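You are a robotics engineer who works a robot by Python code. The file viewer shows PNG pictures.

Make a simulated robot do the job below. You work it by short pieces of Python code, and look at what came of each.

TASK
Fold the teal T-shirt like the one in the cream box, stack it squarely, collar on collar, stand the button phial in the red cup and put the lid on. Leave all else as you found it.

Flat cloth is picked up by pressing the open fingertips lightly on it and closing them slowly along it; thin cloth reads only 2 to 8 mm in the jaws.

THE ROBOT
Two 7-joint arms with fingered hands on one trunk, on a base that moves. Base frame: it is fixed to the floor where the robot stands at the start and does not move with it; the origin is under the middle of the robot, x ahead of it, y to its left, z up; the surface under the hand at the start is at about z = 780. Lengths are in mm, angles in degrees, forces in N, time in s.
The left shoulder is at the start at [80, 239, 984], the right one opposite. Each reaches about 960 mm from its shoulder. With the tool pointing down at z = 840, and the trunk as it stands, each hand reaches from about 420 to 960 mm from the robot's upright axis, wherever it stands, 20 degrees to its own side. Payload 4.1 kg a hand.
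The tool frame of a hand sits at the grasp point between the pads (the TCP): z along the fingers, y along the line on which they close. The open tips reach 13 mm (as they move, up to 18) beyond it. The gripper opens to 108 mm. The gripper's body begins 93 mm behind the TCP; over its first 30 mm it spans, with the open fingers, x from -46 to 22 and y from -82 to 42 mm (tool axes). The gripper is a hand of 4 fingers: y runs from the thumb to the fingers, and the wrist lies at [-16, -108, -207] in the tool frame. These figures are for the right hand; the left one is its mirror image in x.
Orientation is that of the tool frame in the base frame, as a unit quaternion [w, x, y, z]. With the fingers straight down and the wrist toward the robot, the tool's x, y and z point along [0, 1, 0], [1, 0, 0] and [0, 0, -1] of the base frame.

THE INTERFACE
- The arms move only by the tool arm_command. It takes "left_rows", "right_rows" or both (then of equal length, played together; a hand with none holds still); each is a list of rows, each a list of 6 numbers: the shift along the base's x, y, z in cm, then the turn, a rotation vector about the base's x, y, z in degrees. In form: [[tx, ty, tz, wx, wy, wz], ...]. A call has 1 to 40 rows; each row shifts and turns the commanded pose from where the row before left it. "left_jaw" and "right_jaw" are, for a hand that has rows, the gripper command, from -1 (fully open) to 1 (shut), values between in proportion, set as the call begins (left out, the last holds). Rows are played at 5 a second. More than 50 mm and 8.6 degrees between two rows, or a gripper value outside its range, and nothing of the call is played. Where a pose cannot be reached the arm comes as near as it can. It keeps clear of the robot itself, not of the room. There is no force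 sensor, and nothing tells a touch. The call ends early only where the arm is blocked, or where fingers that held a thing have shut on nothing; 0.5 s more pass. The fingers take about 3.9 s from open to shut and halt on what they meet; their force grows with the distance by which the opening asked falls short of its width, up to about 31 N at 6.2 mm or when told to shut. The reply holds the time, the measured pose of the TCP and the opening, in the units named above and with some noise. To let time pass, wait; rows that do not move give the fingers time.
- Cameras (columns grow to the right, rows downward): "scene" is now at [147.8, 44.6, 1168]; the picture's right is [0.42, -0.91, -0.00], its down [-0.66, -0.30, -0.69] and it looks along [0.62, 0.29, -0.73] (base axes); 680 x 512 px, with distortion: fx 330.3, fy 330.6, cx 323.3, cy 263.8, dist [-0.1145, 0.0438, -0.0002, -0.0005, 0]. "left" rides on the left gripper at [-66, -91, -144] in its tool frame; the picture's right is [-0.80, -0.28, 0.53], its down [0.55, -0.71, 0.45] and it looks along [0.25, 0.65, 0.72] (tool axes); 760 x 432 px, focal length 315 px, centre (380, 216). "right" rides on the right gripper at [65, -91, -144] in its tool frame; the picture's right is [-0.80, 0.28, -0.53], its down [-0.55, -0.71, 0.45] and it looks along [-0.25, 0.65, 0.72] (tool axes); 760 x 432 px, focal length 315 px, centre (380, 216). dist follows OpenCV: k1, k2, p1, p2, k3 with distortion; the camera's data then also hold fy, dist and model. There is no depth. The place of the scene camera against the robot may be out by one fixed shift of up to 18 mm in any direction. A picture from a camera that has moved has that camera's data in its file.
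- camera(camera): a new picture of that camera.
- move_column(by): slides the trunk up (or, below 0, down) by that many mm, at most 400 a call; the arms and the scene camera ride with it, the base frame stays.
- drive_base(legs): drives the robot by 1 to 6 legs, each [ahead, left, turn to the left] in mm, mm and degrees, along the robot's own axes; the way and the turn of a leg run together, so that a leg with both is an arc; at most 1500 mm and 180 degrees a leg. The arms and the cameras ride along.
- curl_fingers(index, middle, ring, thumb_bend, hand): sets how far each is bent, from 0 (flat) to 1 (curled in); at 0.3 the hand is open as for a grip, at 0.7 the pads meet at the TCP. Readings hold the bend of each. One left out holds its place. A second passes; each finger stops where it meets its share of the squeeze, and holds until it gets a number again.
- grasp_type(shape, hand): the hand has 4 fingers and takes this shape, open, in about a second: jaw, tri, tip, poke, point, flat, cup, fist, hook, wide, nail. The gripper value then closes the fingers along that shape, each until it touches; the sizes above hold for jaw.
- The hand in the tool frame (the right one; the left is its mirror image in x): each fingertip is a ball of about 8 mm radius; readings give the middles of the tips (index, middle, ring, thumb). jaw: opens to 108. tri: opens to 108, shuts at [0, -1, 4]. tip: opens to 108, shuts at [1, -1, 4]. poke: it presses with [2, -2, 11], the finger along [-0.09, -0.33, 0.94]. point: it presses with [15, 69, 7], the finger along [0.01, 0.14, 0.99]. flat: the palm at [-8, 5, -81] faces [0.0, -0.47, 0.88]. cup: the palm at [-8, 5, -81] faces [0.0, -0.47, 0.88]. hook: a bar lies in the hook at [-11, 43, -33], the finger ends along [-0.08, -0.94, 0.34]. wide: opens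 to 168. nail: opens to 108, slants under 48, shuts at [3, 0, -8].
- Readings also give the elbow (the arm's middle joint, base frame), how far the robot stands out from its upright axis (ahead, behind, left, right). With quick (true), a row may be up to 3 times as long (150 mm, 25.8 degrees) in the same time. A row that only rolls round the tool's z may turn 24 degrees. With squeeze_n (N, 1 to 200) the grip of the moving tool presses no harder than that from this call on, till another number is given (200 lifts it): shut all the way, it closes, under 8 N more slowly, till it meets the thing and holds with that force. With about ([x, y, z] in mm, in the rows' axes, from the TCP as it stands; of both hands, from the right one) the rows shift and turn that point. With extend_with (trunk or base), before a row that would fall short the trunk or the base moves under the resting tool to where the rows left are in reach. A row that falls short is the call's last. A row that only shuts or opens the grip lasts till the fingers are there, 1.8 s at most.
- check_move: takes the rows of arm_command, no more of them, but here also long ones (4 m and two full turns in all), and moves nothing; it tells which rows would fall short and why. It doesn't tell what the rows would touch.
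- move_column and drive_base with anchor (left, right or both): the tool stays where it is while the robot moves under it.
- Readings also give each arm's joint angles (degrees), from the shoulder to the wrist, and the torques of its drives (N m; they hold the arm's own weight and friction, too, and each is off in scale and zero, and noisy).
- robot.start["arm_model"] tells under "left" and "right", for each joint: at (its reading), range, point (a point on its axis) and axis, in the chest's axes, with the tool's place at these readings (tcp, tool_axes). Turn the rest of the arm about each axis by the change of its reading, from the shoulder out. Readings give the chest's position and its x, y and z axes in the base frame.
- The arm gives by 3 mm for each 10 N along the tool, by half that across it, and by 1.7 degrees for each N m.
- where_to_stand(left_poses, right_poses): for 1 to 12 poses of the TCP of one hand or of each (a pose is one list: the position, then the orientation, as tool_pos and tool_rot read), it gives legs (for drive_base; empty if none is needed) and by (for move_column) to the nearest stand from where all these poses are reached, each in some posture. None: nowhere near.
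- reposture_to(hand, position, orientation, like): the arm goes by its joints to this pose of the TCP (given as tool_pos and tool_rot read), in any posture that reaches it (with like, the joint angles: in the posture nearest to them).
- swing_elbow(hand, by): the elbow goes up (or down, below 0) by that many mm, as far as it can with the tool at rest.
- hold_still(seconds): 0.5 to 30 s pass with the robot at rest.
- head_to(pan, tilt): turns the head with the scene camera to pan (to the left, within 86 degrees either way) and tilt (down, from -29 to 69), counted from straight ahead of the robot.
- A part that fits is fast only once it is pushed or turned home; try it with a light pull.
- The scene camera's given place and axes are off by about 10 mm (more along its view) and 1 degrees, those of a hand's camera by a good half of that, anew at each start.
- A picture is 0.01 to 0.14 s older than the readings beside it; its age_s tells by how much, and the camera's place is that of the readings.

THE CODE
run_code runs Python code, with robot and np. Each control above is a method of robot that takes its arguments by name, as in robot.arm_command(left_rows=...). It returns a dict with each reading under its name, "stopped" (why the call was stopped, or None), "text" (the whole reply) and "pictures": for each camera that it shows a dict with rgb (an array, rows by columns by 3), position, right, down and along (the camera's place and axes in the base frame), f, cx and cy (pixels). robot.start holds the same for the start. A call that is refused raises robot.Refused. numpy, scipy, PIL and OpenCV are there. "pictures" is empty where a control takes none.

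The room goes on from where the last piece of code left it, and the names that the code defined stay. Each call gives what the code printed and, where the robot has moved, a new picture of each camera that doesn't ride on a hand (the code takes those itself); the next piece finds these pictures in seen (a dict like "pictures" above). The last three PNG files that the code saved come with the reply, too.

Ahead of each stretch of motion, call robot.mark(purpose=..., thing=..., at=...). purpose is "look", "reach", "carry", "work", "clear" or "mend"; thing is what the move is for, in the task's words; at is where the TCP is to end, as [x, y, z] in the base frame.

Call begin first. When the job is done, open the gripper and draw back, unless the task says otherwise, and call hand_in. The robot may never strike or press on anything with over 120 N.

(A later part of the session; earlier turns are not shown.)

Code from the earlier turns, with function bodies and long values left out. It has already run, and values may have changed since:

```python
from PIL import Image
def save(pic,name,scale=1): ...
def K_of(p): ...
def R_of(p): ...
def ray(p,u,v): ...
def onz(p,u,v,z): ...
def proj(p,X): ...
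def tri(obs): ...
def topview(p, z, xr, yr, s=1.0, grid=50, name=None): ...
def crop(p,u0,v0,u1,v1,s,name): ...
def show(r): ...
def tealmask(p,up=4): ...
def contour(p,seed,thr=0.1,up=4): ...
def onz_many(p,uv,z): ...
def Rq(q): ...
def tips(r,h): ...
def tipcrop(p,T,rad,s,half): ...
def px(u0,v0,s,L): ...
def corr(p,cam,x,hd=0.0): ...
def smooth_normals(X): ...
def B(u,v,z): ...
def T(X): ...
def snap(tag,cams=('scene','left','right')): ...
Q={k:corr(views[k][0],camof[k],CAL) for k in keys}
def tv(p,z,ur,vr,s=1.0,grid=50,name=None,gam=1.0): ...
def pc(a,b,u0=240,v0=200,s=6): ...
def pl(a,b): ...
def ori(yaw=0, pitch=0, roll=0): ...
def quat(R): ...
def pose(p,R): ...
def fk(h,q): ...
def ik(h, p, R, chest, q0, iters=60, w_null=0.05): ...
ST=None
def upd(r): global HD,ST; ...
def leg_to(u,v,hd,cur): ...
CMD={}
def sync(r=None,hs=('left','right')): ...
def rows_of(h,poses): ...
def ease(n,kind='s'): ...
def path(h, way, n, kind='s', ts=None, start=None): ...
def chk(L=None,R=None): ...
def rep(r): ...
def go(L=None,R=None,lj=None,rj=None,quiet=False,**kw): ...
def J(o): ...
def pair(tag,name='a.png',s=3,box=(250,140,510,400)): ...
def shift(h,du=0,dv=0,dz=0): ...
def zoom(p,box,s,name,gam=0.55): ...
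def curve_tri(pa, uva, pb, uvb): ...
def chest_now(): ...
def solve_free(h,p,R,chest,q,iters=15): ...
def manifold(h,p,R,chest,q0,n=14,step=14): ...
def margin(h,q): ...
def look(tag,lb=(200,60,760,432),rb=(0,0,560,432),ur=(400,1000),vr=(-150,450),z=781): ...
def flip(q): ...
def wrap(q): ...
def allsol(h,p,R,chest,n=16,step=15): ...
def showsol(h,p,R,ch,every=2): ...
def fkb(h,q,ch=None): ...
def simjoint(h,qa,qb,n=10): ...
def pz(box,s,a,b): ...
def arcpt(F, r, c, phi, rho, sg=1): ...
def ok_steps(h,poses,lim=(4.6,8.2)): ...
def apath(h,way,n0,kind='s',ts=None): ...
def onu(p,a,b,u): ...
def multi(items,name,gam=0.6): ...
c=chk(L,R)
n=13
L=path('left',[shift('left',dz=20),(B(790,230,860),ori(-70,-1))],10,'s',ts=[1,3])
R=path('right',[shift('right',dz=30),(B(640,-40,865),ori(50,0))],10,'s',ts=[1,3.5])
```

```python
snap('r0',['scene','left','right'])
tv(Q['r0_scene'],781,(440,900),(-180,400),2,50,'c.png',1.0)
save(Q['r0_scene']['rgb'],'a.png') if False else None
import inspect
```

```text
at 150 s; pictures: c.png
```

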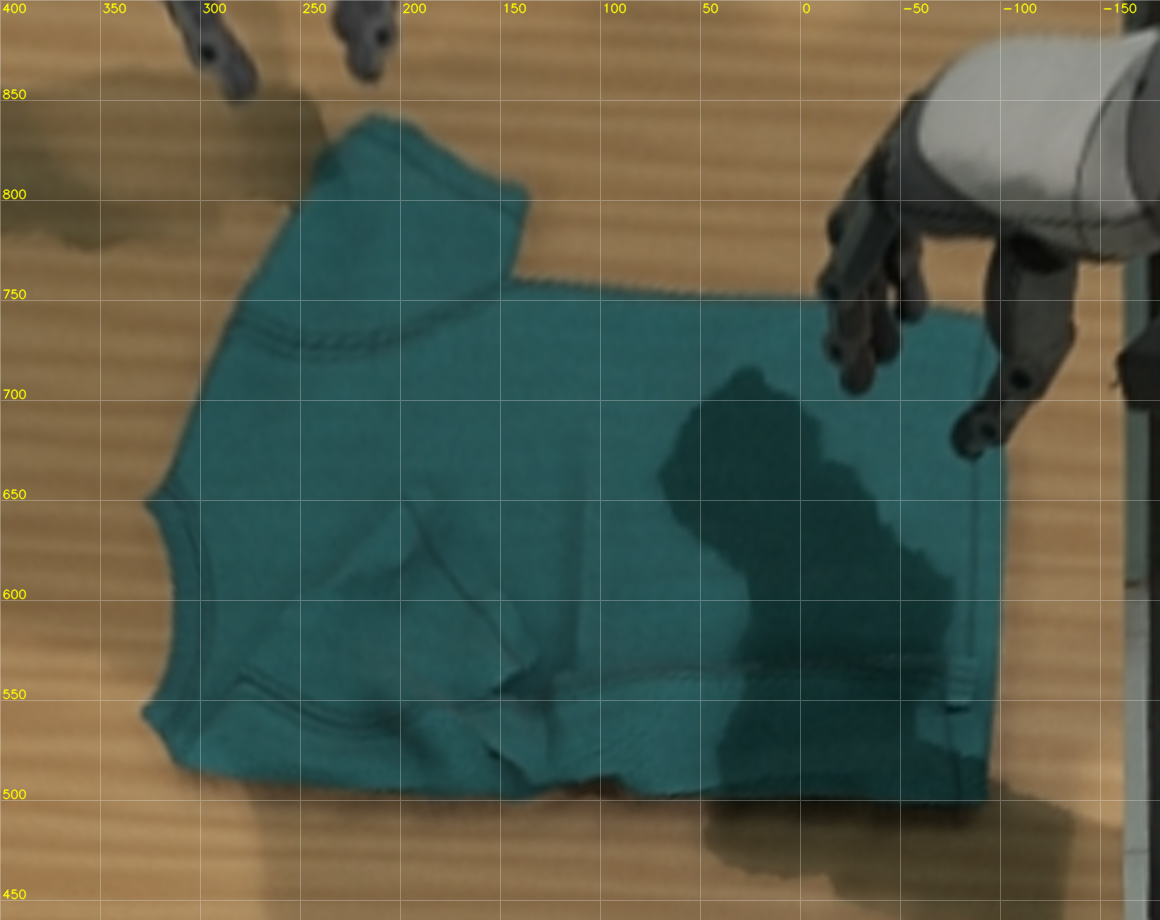

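```python
zoom(Q['r0_scene'],(0,0,680,512),2,'a.png',0.8)
zoom(Q['r0_left'],(0,0,760,432),1.7,'b.png',0.7)
zoom(Q['r0_right'],(0,0,760,432),1.7,'c.png',0.7)
print(ST['text'])
print(list(Q.keys()))
```

```text
time_s: 149.7
left_tool_pos: [751.8, 335.3, 861.4]
left_tool_rot: [-0.008, 0.97, 0.242, -0.001]
left_opening: 36.7
left_shape: jaw
left_bend: [0.56, 0.56, 0.56, 0.57]
left_fingertips: [[-9.7, 27.1, 4.0], [10.0, 27.0, 4.1], [27.1, 26.6, 0.1], [2.6, -27.0, 2.9]]
left_joint angles: [51.9, 41.0, -48.3, 83.2, 81.7, -61.9, -30.7]
left_joint torques: [24.74, 8.01, 8.83, 2.68, -0.44, 0.73, 0.03]
left_elbow: [389.0, 552.0, 1083.0]
right_tool_pos: [640.0, 46.9, 864.4]
right_tool_rot: [0.0, 0.276, 0.961, -0.001]
right_opening: 36.7
right_shape: jaw
right_bend: [0.56, 0.56, 0.56, 0.57]
right_fingertips: [[8.6, 25.6, 4.4], [-9.9, 26.4, 4.3], [-27.6, 26.3, -0.3], [-1.7, -28.3, 2.9]]
right_joint angles: [33.4, 44.0, -48.0, 121.4, 44.2, -66.6, 18.3]
right_joint torques: [19.95, 8.63, 8.28, 5.42, -0.97, 0.38, 0.06]
right_elbow: [421.0, -344.0, 1011.0]
left joints allow a turn about the tool's z of: [60.0, -140.0]
right joints allow a turn about the tool's z of: [80.0, -210.0]
trunk travel left (down, up): [-738.0, 202.0]
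robot x, y, heading: [68.6, 78.0, 8.1]
stands out: [770.0, 290.0, 510.0, 550.0]
chest position: [72.5, 79.4, 1232.3]
chest axes: [[0.9907, 0.1361, -0.0043], [-0.1361, 0.9907, 0.0], [0.0043, 0.0006, 1.0]]
head pan, tilt: [17.9, 51.9]
['scene', 'sceneL', 'a_scene', 'left', 'a_left', 'right', 'a_right', 'b_scene', 'b_left', 'b_right', 'b2_scene', 'c_scene', 'c_left', 'c_right', 'd_scene', 'd_left', 'd_right', 'e_left', 'e_right', 'f_scene', 'f_left', 'f_right', 'g_scene', 'g_left', 'g_right', 'h_scene', 'h_left', 'h_right', 'i_scene', 'i_left', 'i_right', 'j0_left', 'j0_right', 'j_left', 'j_right', 'k_scene', 'k_left', 'k_right', 'l_scene', 'l_left', 'l_right', 'm0_left', 'm0_right', 'm_left', 'm_right', 'n_scene', 'n_left', 'n_right', 'o_scene', 'o_left', 'o_right', 'p_scene', 'p_left', 'p_right', 'q_scene', 'q_left', 'q_right', 'r_scene', 'r_left', 'r_right', 's0_left', 's0_right', 's_left', 's_right', 't_scene', 't_left', 't_right', 'u_scene', 'u_left', 'u_right', 'v_scene', 'v_left', 'v_right', 'w_scene', 'w_left', 'w_right', 'x_scene', 'x_left', 'x_right', 'y_scene', 'y_left', 'y_right', 'z_scene', 'z_left', 'z_right', 'r0_scene', 'r0_left', 'r0_right']
at 150 s; pictures: a.png, b.png, c.png
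```

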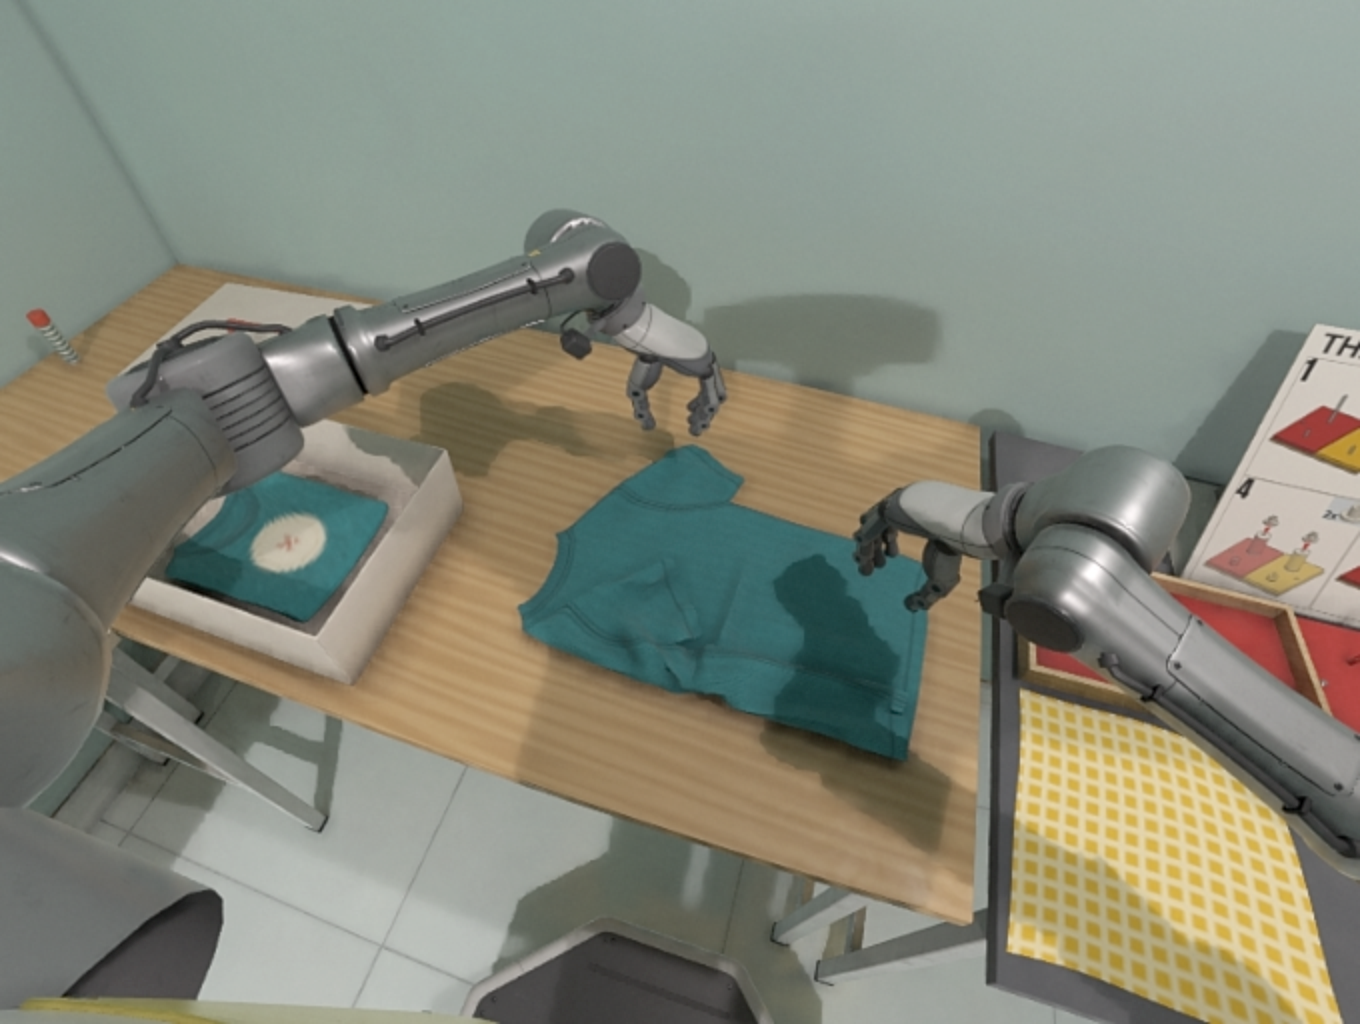

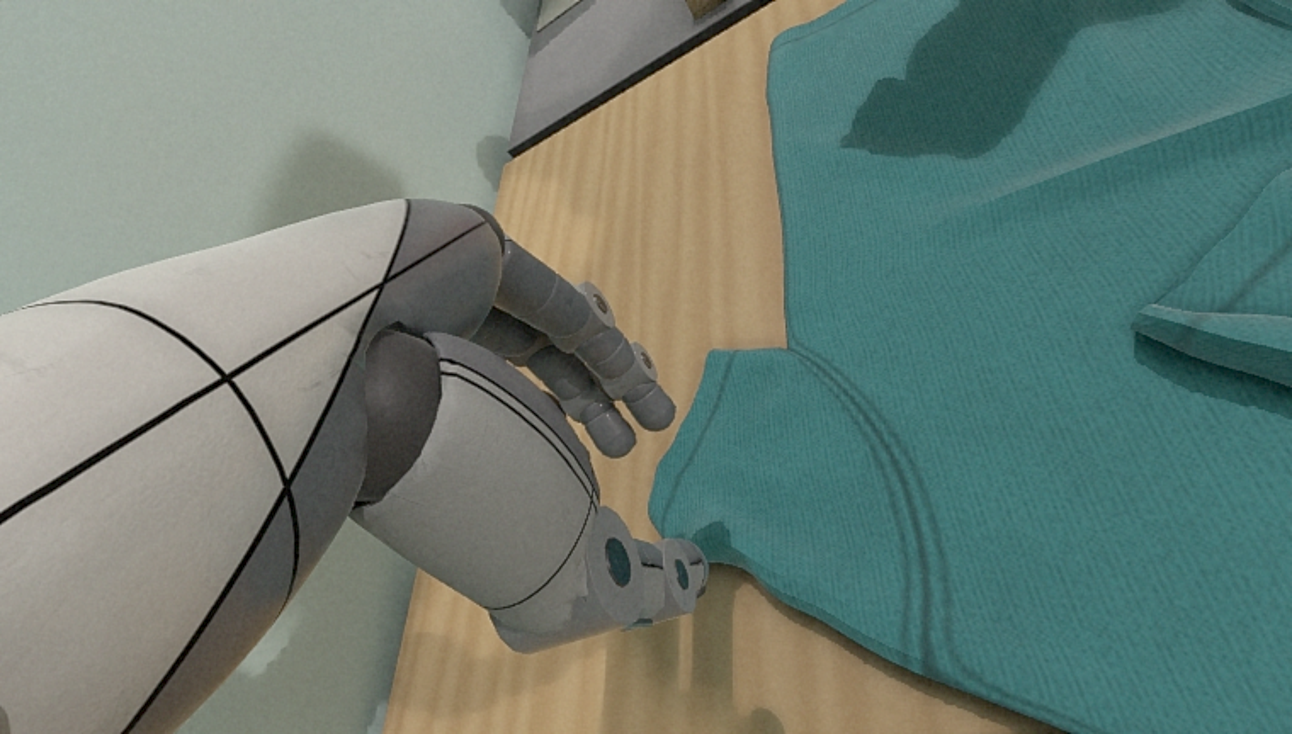

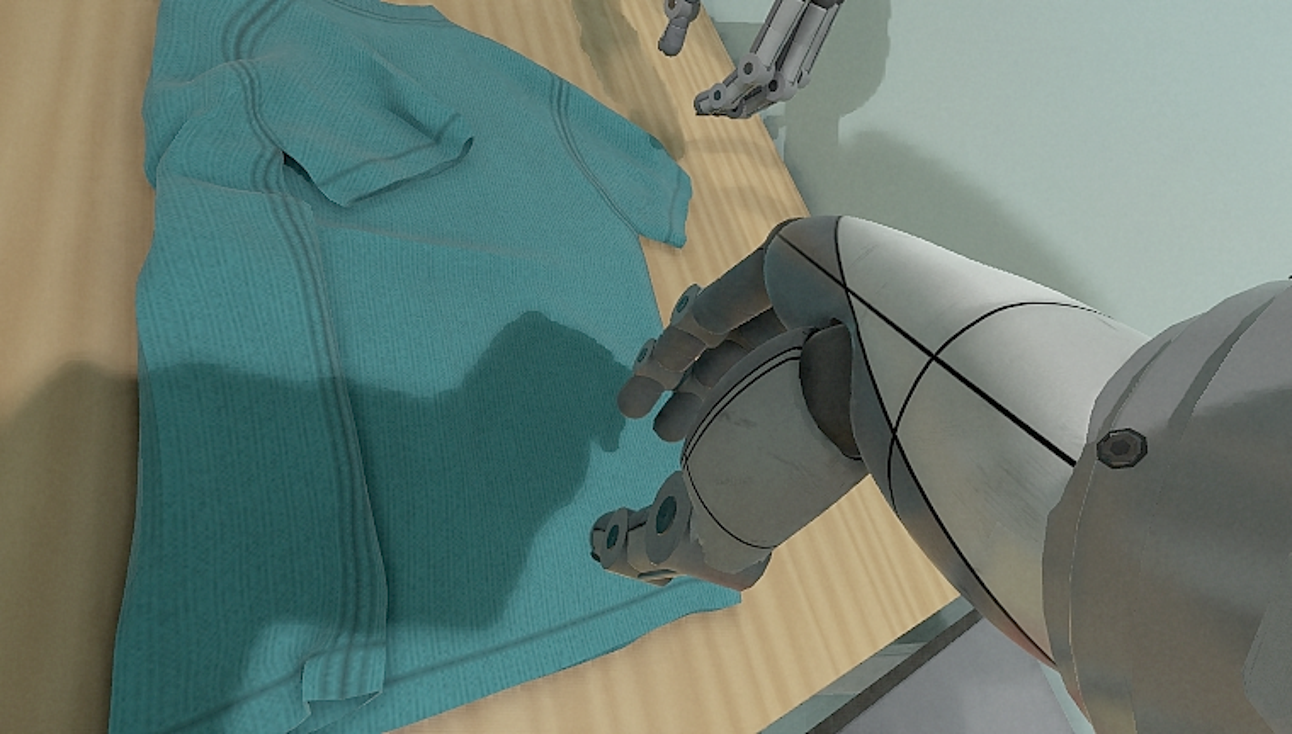

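```python
def sheet(keys,name,box=None,cols=3,s=0.75,gam=0.7):
    ims=[]
    for k in keys:
        im=Image.fromarray(np.asarray(Q[k]['rgb']).astype(np.uint8))
        if box: im=im.crop(box)
        im=im.resize((int(im.width*s),int(im.height*s)),Image.BICUBIC)
        im=Image.fromarray((255*(np.array(im)/255.)**gam).astype(np.uint8))
        from PIL import ImageDraw
        ImageDraw.Draw(im).text((4,4),k,fill=(255,255,0)); ims.append(im)
    w,h=ims[0].size; rows=(len(ims)+cols-1)//cols
    S=Image.new('RGB',(w*cols,h*rows))
    for i,im in enumerate(ims): S.paste(im,((i%cols)*w,(i//cols)*h))
    S.save(name)
sheet([c+'_scene' for c in 'cdfghiklnopq'],'a.png',(200,100,600,420),4,1.1)
sheet([c+'_right' for c in 'cdefghijklmn'],'b.png',(100,80,560,432),4,1.0)
sheet([c+'_left' for c in 'cdefghijklmn'],'c.png',(200,80,660,432),4,1.0)
```

```text
at 150 s; pictures: a.png, b.png, c.png
```

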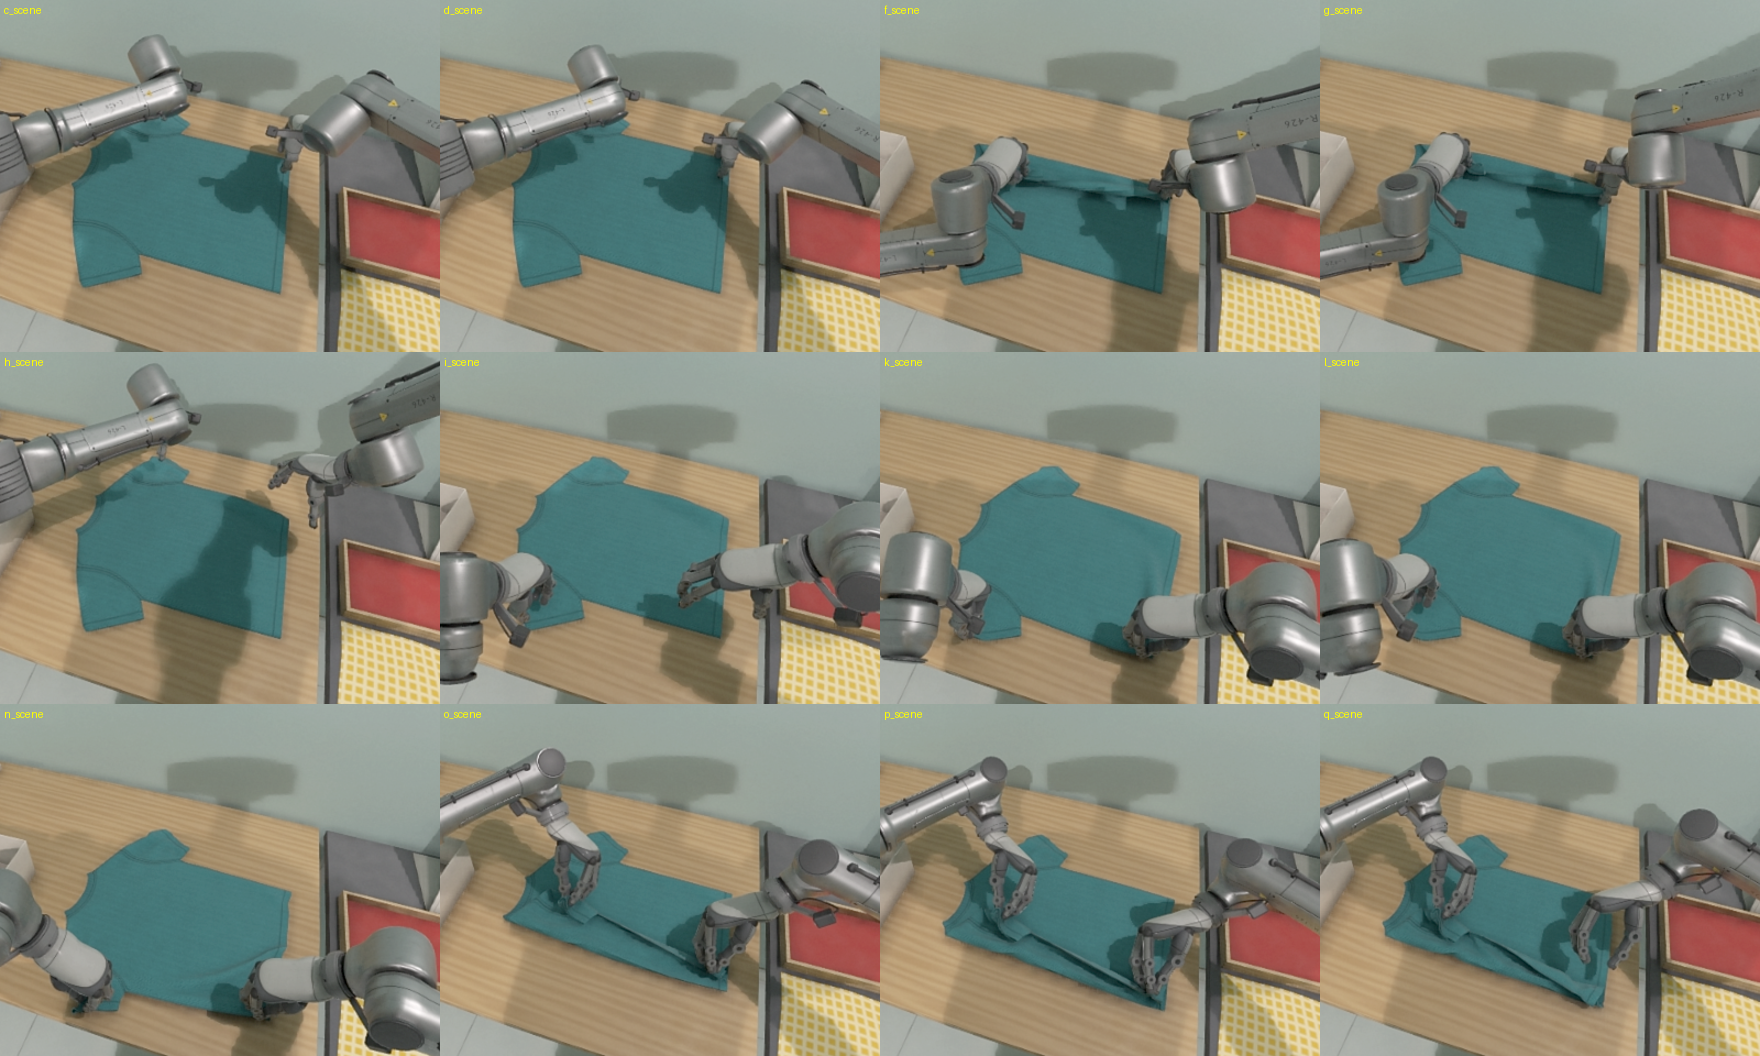

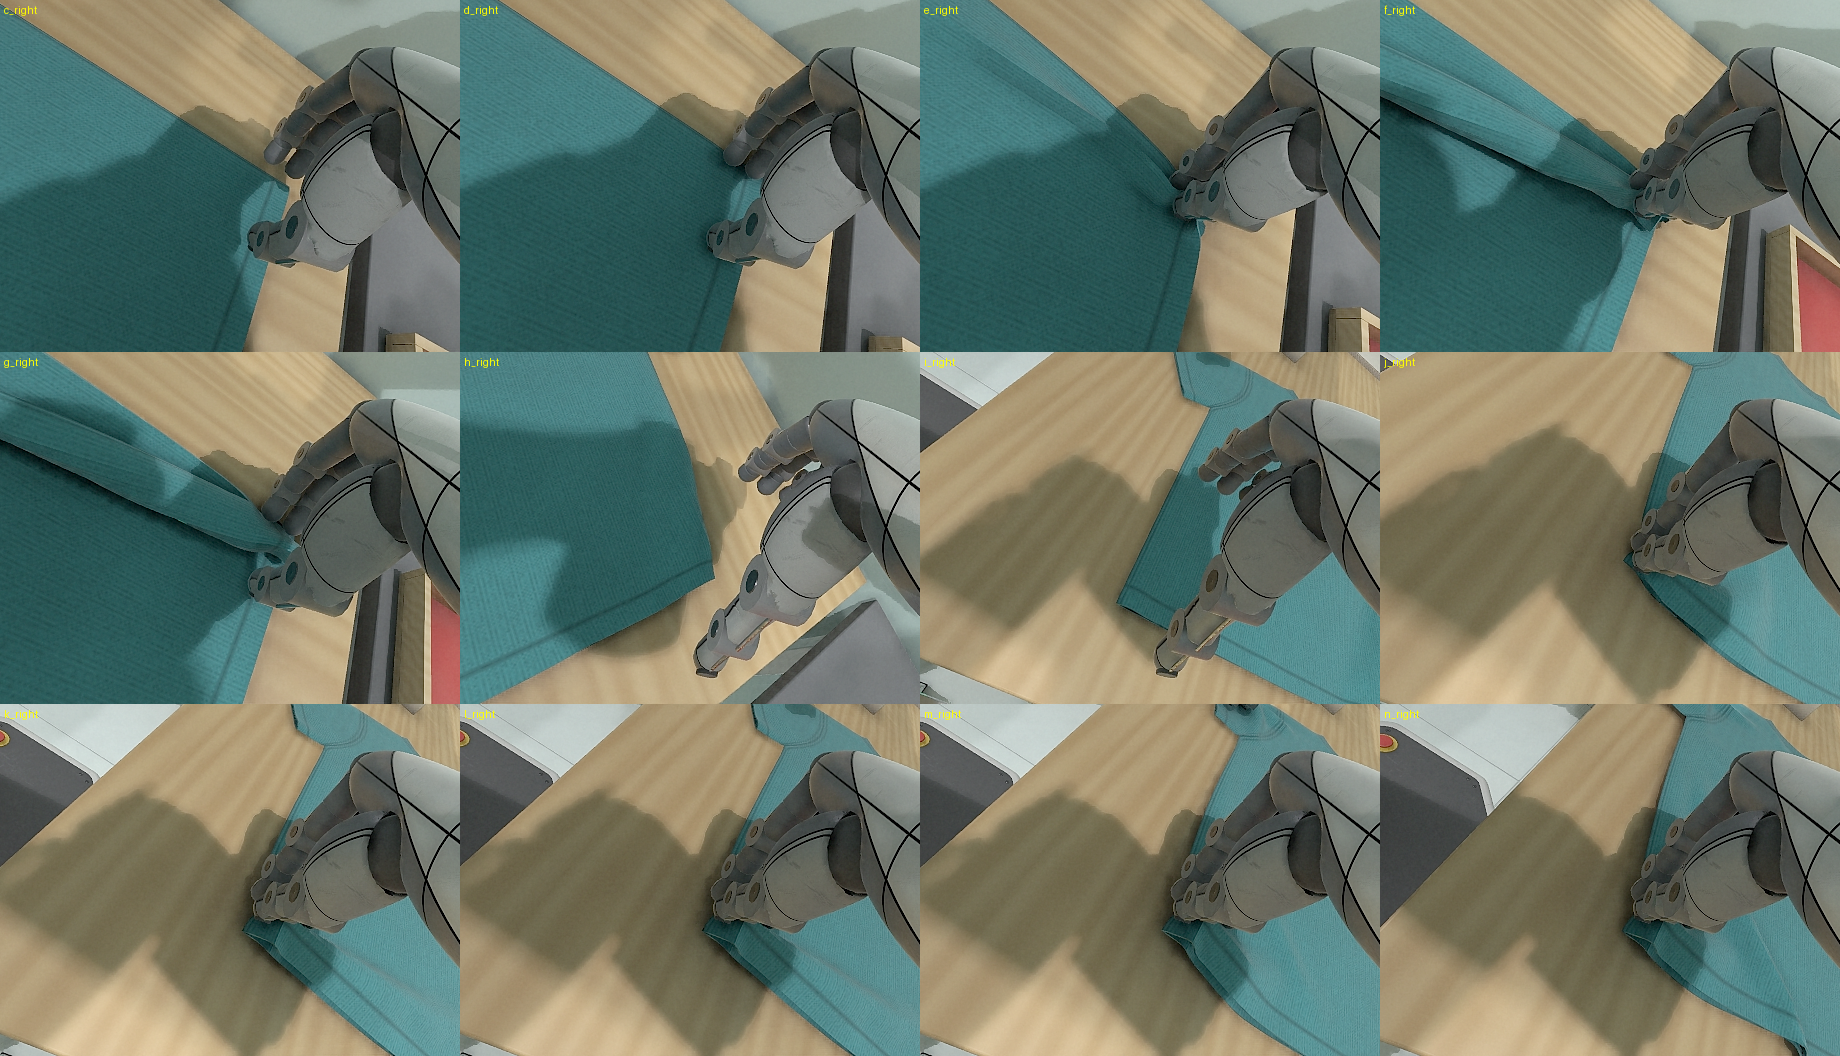

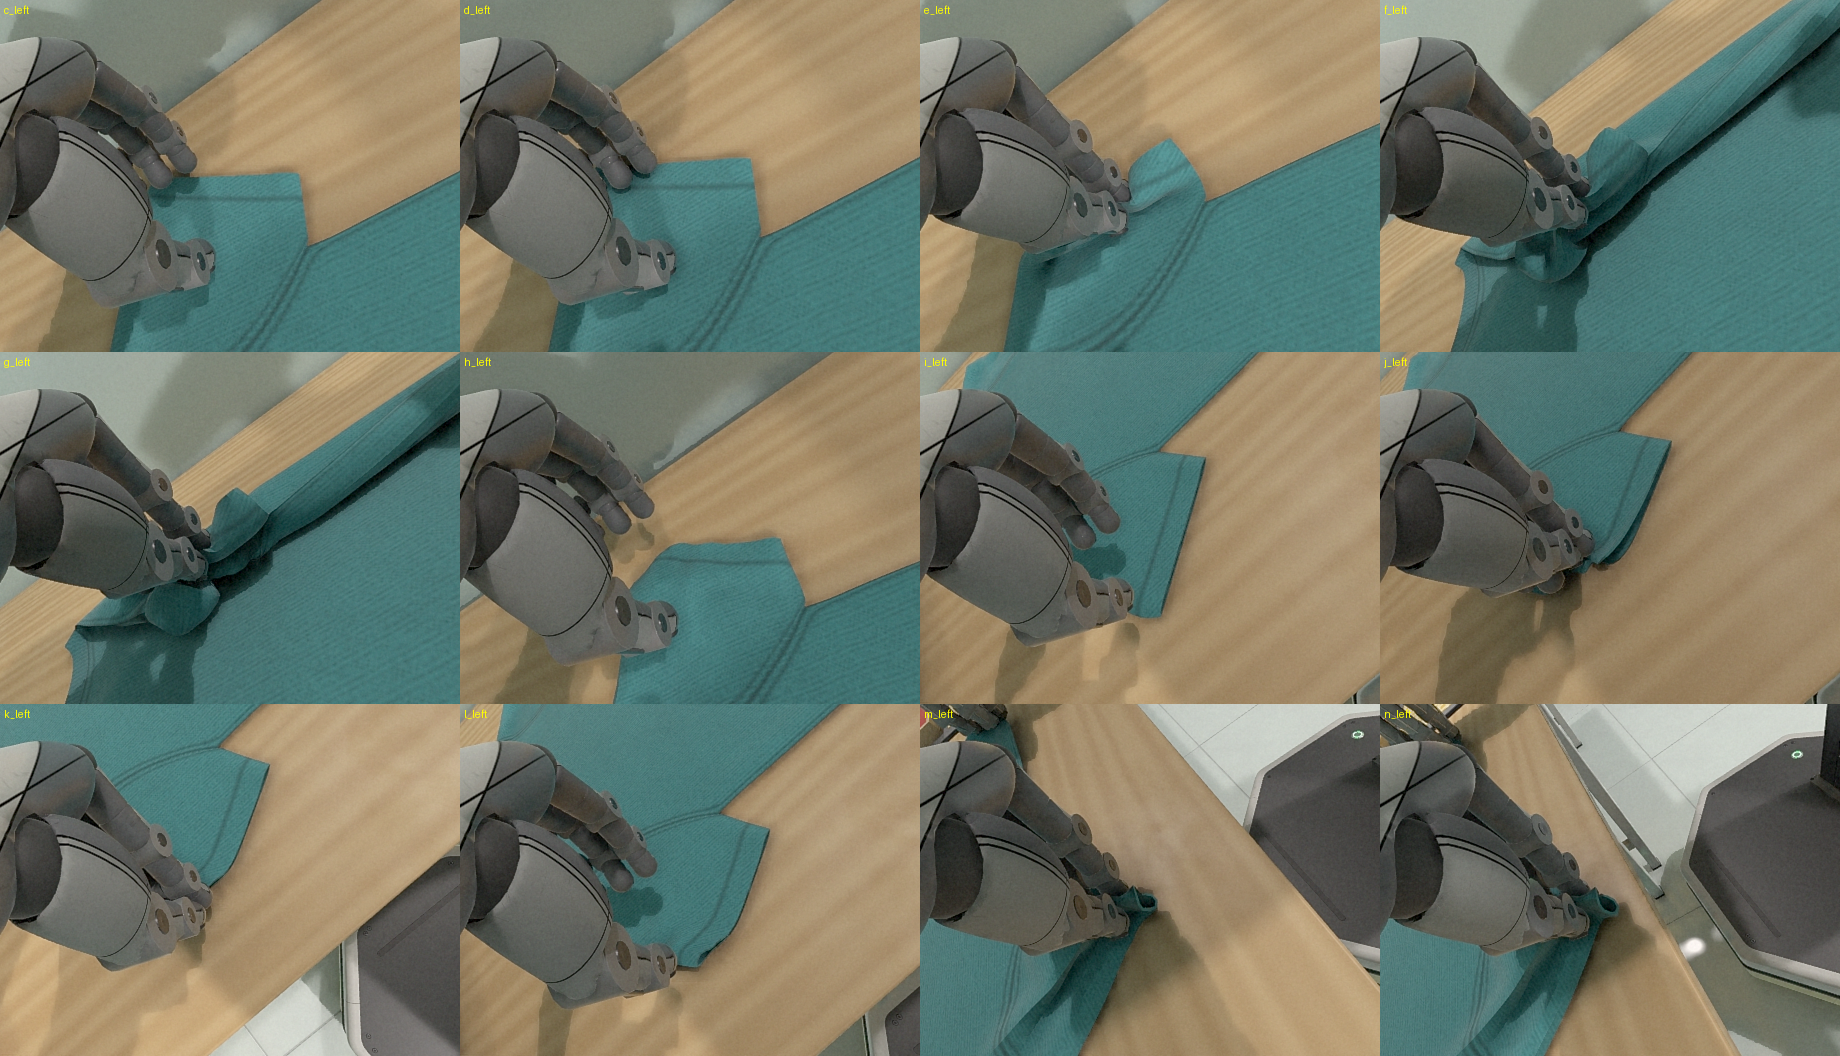

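```python
tv(Q['r0_left'],783,(700,880),(100,320),5,20,'a.png',0.7)
tv(Q['r0_scene'],783,(700,880),(100,320),5,20,'b.png',0.7)
print(CMD, T(CMD['left'][0]),T(CMD['right'][0]))
```

```text
{'left': (array([751.2, 335.7, 860. ]), array([[ 0.9,  0.5, -0. ],
       [ 0.5, -0.9,  0. ],
       [-0. , -0. , -1. ]])), 'right': (array([639.5,  47.8, 865. ]), array([[-0.8,  0.5,  0. ],
       [ 0.5,  0.8,  0. ],
       [ 0. ,  0. , -1. ]]))} [790. 230. 860.] [640. -40. 865.]
at 150 s; pictures: a.png, b.png
```

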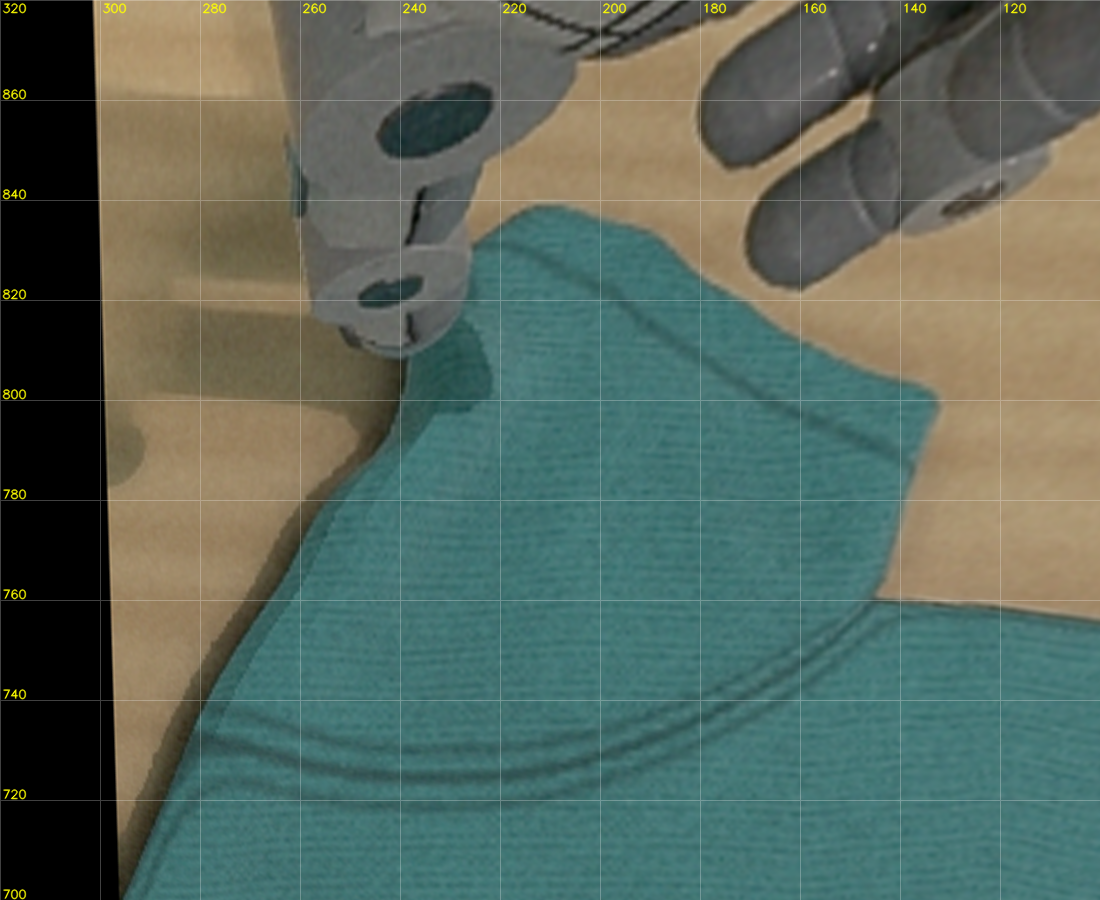

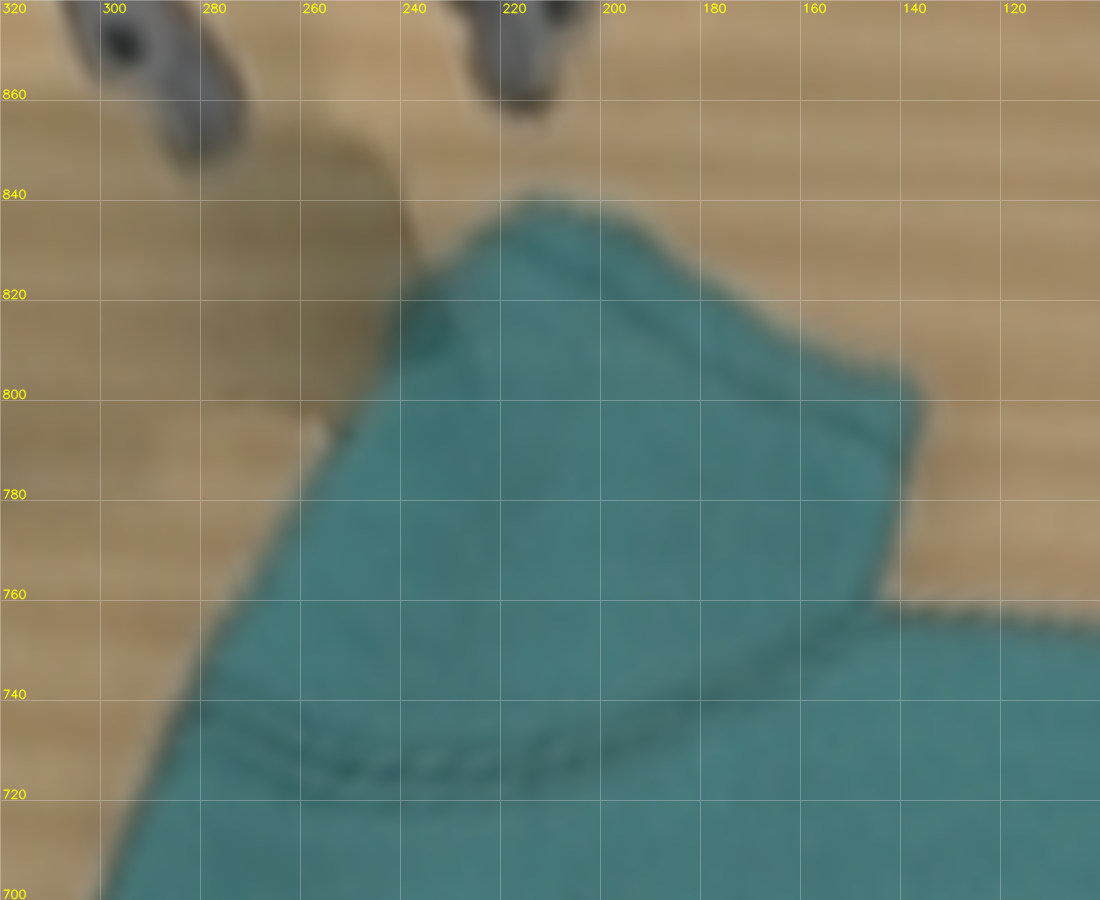

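```python
Rp=ori(-110,-1.5)
L=apath('left',[(B(804,199,822),Rp),(B(806,196,791.7),Rp)],7)
# look ahead: the whole arc
sv=CMD['left']; CMD['left']=L[-1]
W=[]
for phi,rho in [(30,8),(60,20),(90,32),(120,42),(150,48),(180,50)]:
    u,z=arcpt(685,121,33,phi,rho,-1); W.append((B(u,196,z),ori(-110+40*phi/180,0,rho))); print(phi,round(u),round(z))
W.append((B(545,196,805),ori(-70,0,50)))
A=apath('left',W,14); CMD['left']=sv
c=chk(L+A)
```

```text
30 794 835
60 760 873
90 713 891
120 666 883
150 634 857
180 623 819
left_rows 22 max step 3.78 7.99
every row is in reach
left fingertips at the last pose, as now bent (base frame): [[524.0, 244.0, 796.0], [534.0, 249.0, 811.0], [541.0, 253.0, 826.0], [504.0, 294.0, 805.0]]
at 150 s; pictures: scene
```

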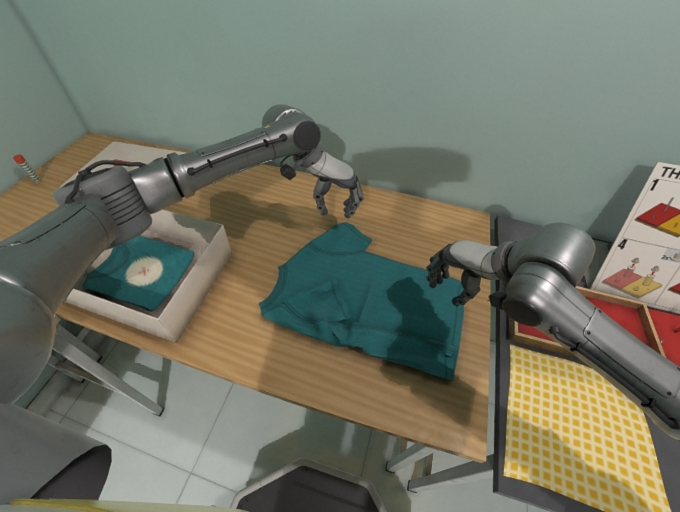

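```python
robot.mark(purpose='reach',thing='teal T-shirt (far sleeve)',at=B(806,196,792).round().tolist())
r=go(L=L)
snap('r1',['left'])
r=go(L=[CMD['left']]*9,lj=1,squeeze_n=200)
snap('r2')
multi([('r1_left',(250,130,600,400),2.2),('r2_left',(250,130,600,400),2.2)],'a.png')
```

```text
t 152.1 stopped None
left uvz [807.9 194.6 794.4] err [ 1.9 -1.4  2.7] rerr [-0.1  0.1 -0. ] open 36.7 elbow [ 527.  311. 1111.] q [67, 16, -43, 27, 91, -84, -96]
    tips [[-7.6, 26.8, 4.2], [10.2, 26.1, 4.1], [27.1, 26.6, 0.1], [2.6, -27.0, 2.9]] z [789.6 789.7 793.6 792.1]
right uvz [639.9 -41.1 863.9] err [-0.1 -1.1 -1.1] rerr [-0.1  0.   0.1] open 36.7 elbow [ 370. -397. 1011.] q [33, 44, -48, 121, 44, -66, 18]
    tips [[8.6, 25.6, 4.4], [-9.9, 26.4, 4.3], [-27.6, 26.3, -0.3], [-1.7, -28.3, 2.9]] z [859.4 859.6 864.2 861.1]
t 156.2 stopped None
left uvz [808.3 194.9 794.9] err [ 2.3 -1.1  3.2] rerr [ 0.   0.  -0.1] open 0.0 elbow [ 528.  308. 1112.] q [67, 15, -43, 26, 91, -84, -97]
    tips [[-9.7, 4.6, 5.3], [13.0, 3.2, 4.0], [26.6, -0.9, 0.5], [-1.5, -5.7, 4.7]] z [789.5 790.8 794.4 790.4]
right uvz [639.9 -41.1 864.3] err [-0.1 -1.1 -0.7] rerr [-0.   0.   0.1] open 36.7 elbow [ 371. -397. 1010.] q [34, 44, -48, 122, 44, -67, 18]
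    tips [[8.6, 25.6, 4.4], [-9.9, 26.4, 4.3], [-27.6, 26.3, -0.3], [-1.7, -28.3, 2.9]] z [859.9 860.  864.6 861.4]
at 156 s; pictures: scene, a.png
```

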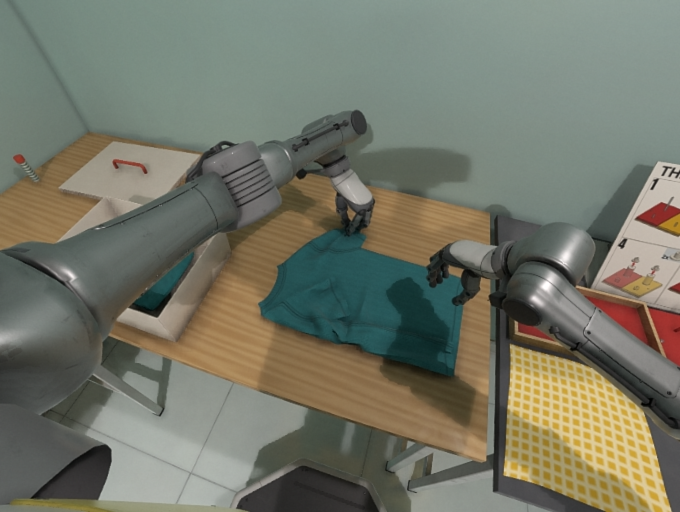

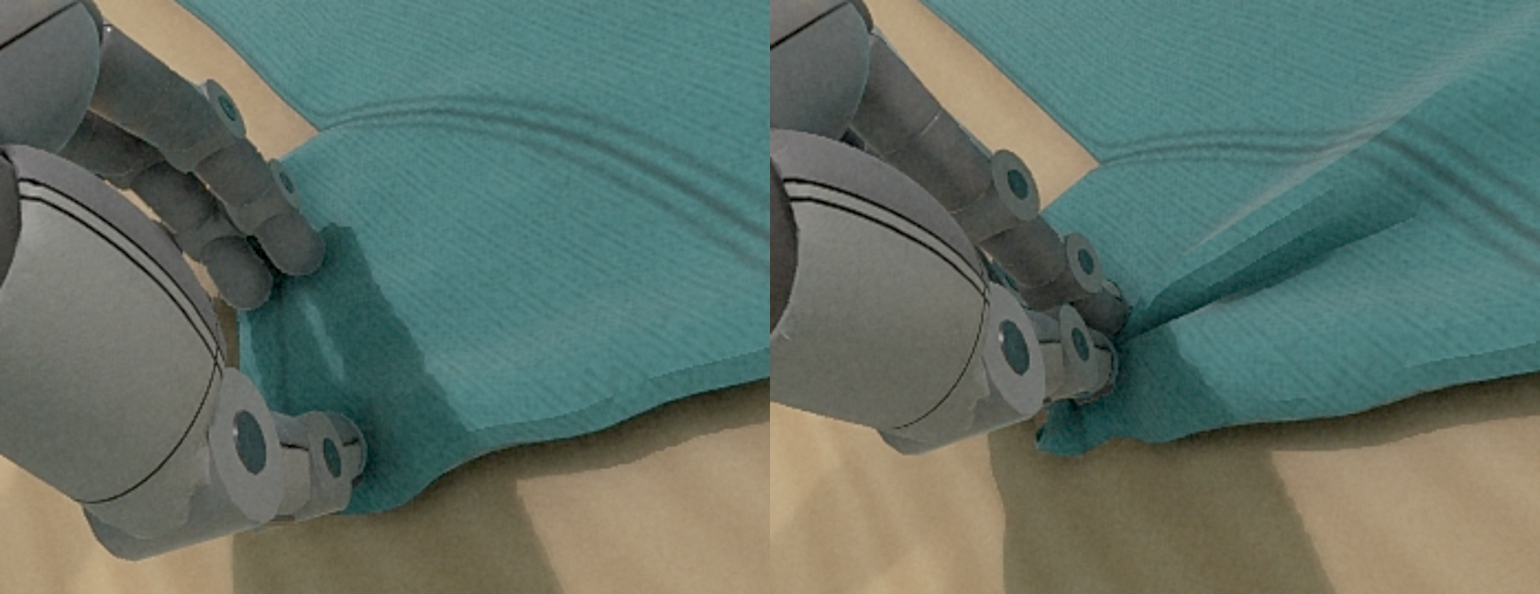

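```python
W=[]
for phi,rho in [(15,3),(35,9),(65,21),(100,35)]:
    u,z=arcpt(685,121,33,phi,rho,-1); W.append((B(u,196,z),ori(-110+40*phi/180,0,rho)))
L=apath('left',W,11)
R=path('right',[(B(750,-10,868),ori(0,0))],len(L))
print(T(W[-1][0]),ok_steps('right',R))
c=chk(L,R)
if 'every row' in c['text']:
    robot.mark(purpose='work',thing='teal T-shirt (far side fold)',at=W[-1][0].round().tolist())
    r=go(L=L,R=R,rj=J(48))
    look('r3',ur=(440,900),vr=(-180,400))
```

```text
[696.8 196.  891. ] True
left_rows 11 max step 2.05 5.32
right_rows 11 max step 1.45 6.34
every row is in reach
left fingertips at the last pose, as now bent (base frame): [[660.0, 284.0, 882.0], [677.0, 289.0, 896.0], [686.0, 294.0, 907.0], [664.0, 296.0, 888.0]]
right fingertips at the last pose, as now bent (base frame): [[769.0, 105.0, 864.0], [773.0, 86.0, 864.0], [775.0, 68.0, 868.0], [717.0, 86.0, 865.0]]
t 160.0 stopped None
left uvz [697.8 196.6 892.4] err [0.9 0.6 1.4] rerr [ 0.1  0.1 -0.2] open 0.0 elbow [346. 528. 982.] q [28, 41, -38, 120, 45, -59, -40]
    tips [[-9.8, 3.5, 5.3], [13.0, 3.2, 4.0], [26.6, -0.9, 0.5], [-1.9, -3.7, 3.0]] z [882.4 896.6 907.2 888.9]
right uvz [750.8 -10.1 867.9] err [ 0.8 -0.1 -0.1] rerr [-0.2  0.2  0. ] open 44.5 elbow [ 422. -265.  971.] q [40, 23, -46, 100, 14, -87, 58]
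    tips [[9.1, 30.2, 3.2], [-9.7, 31.7, 3.9], [-27.7, 32.1, -0.3], [-3.5, -31.0, 3.0]] z [864.6 863.9 868.2 865. ]
at 160 s; pictures: scene, a.png, b.png, c.png
```

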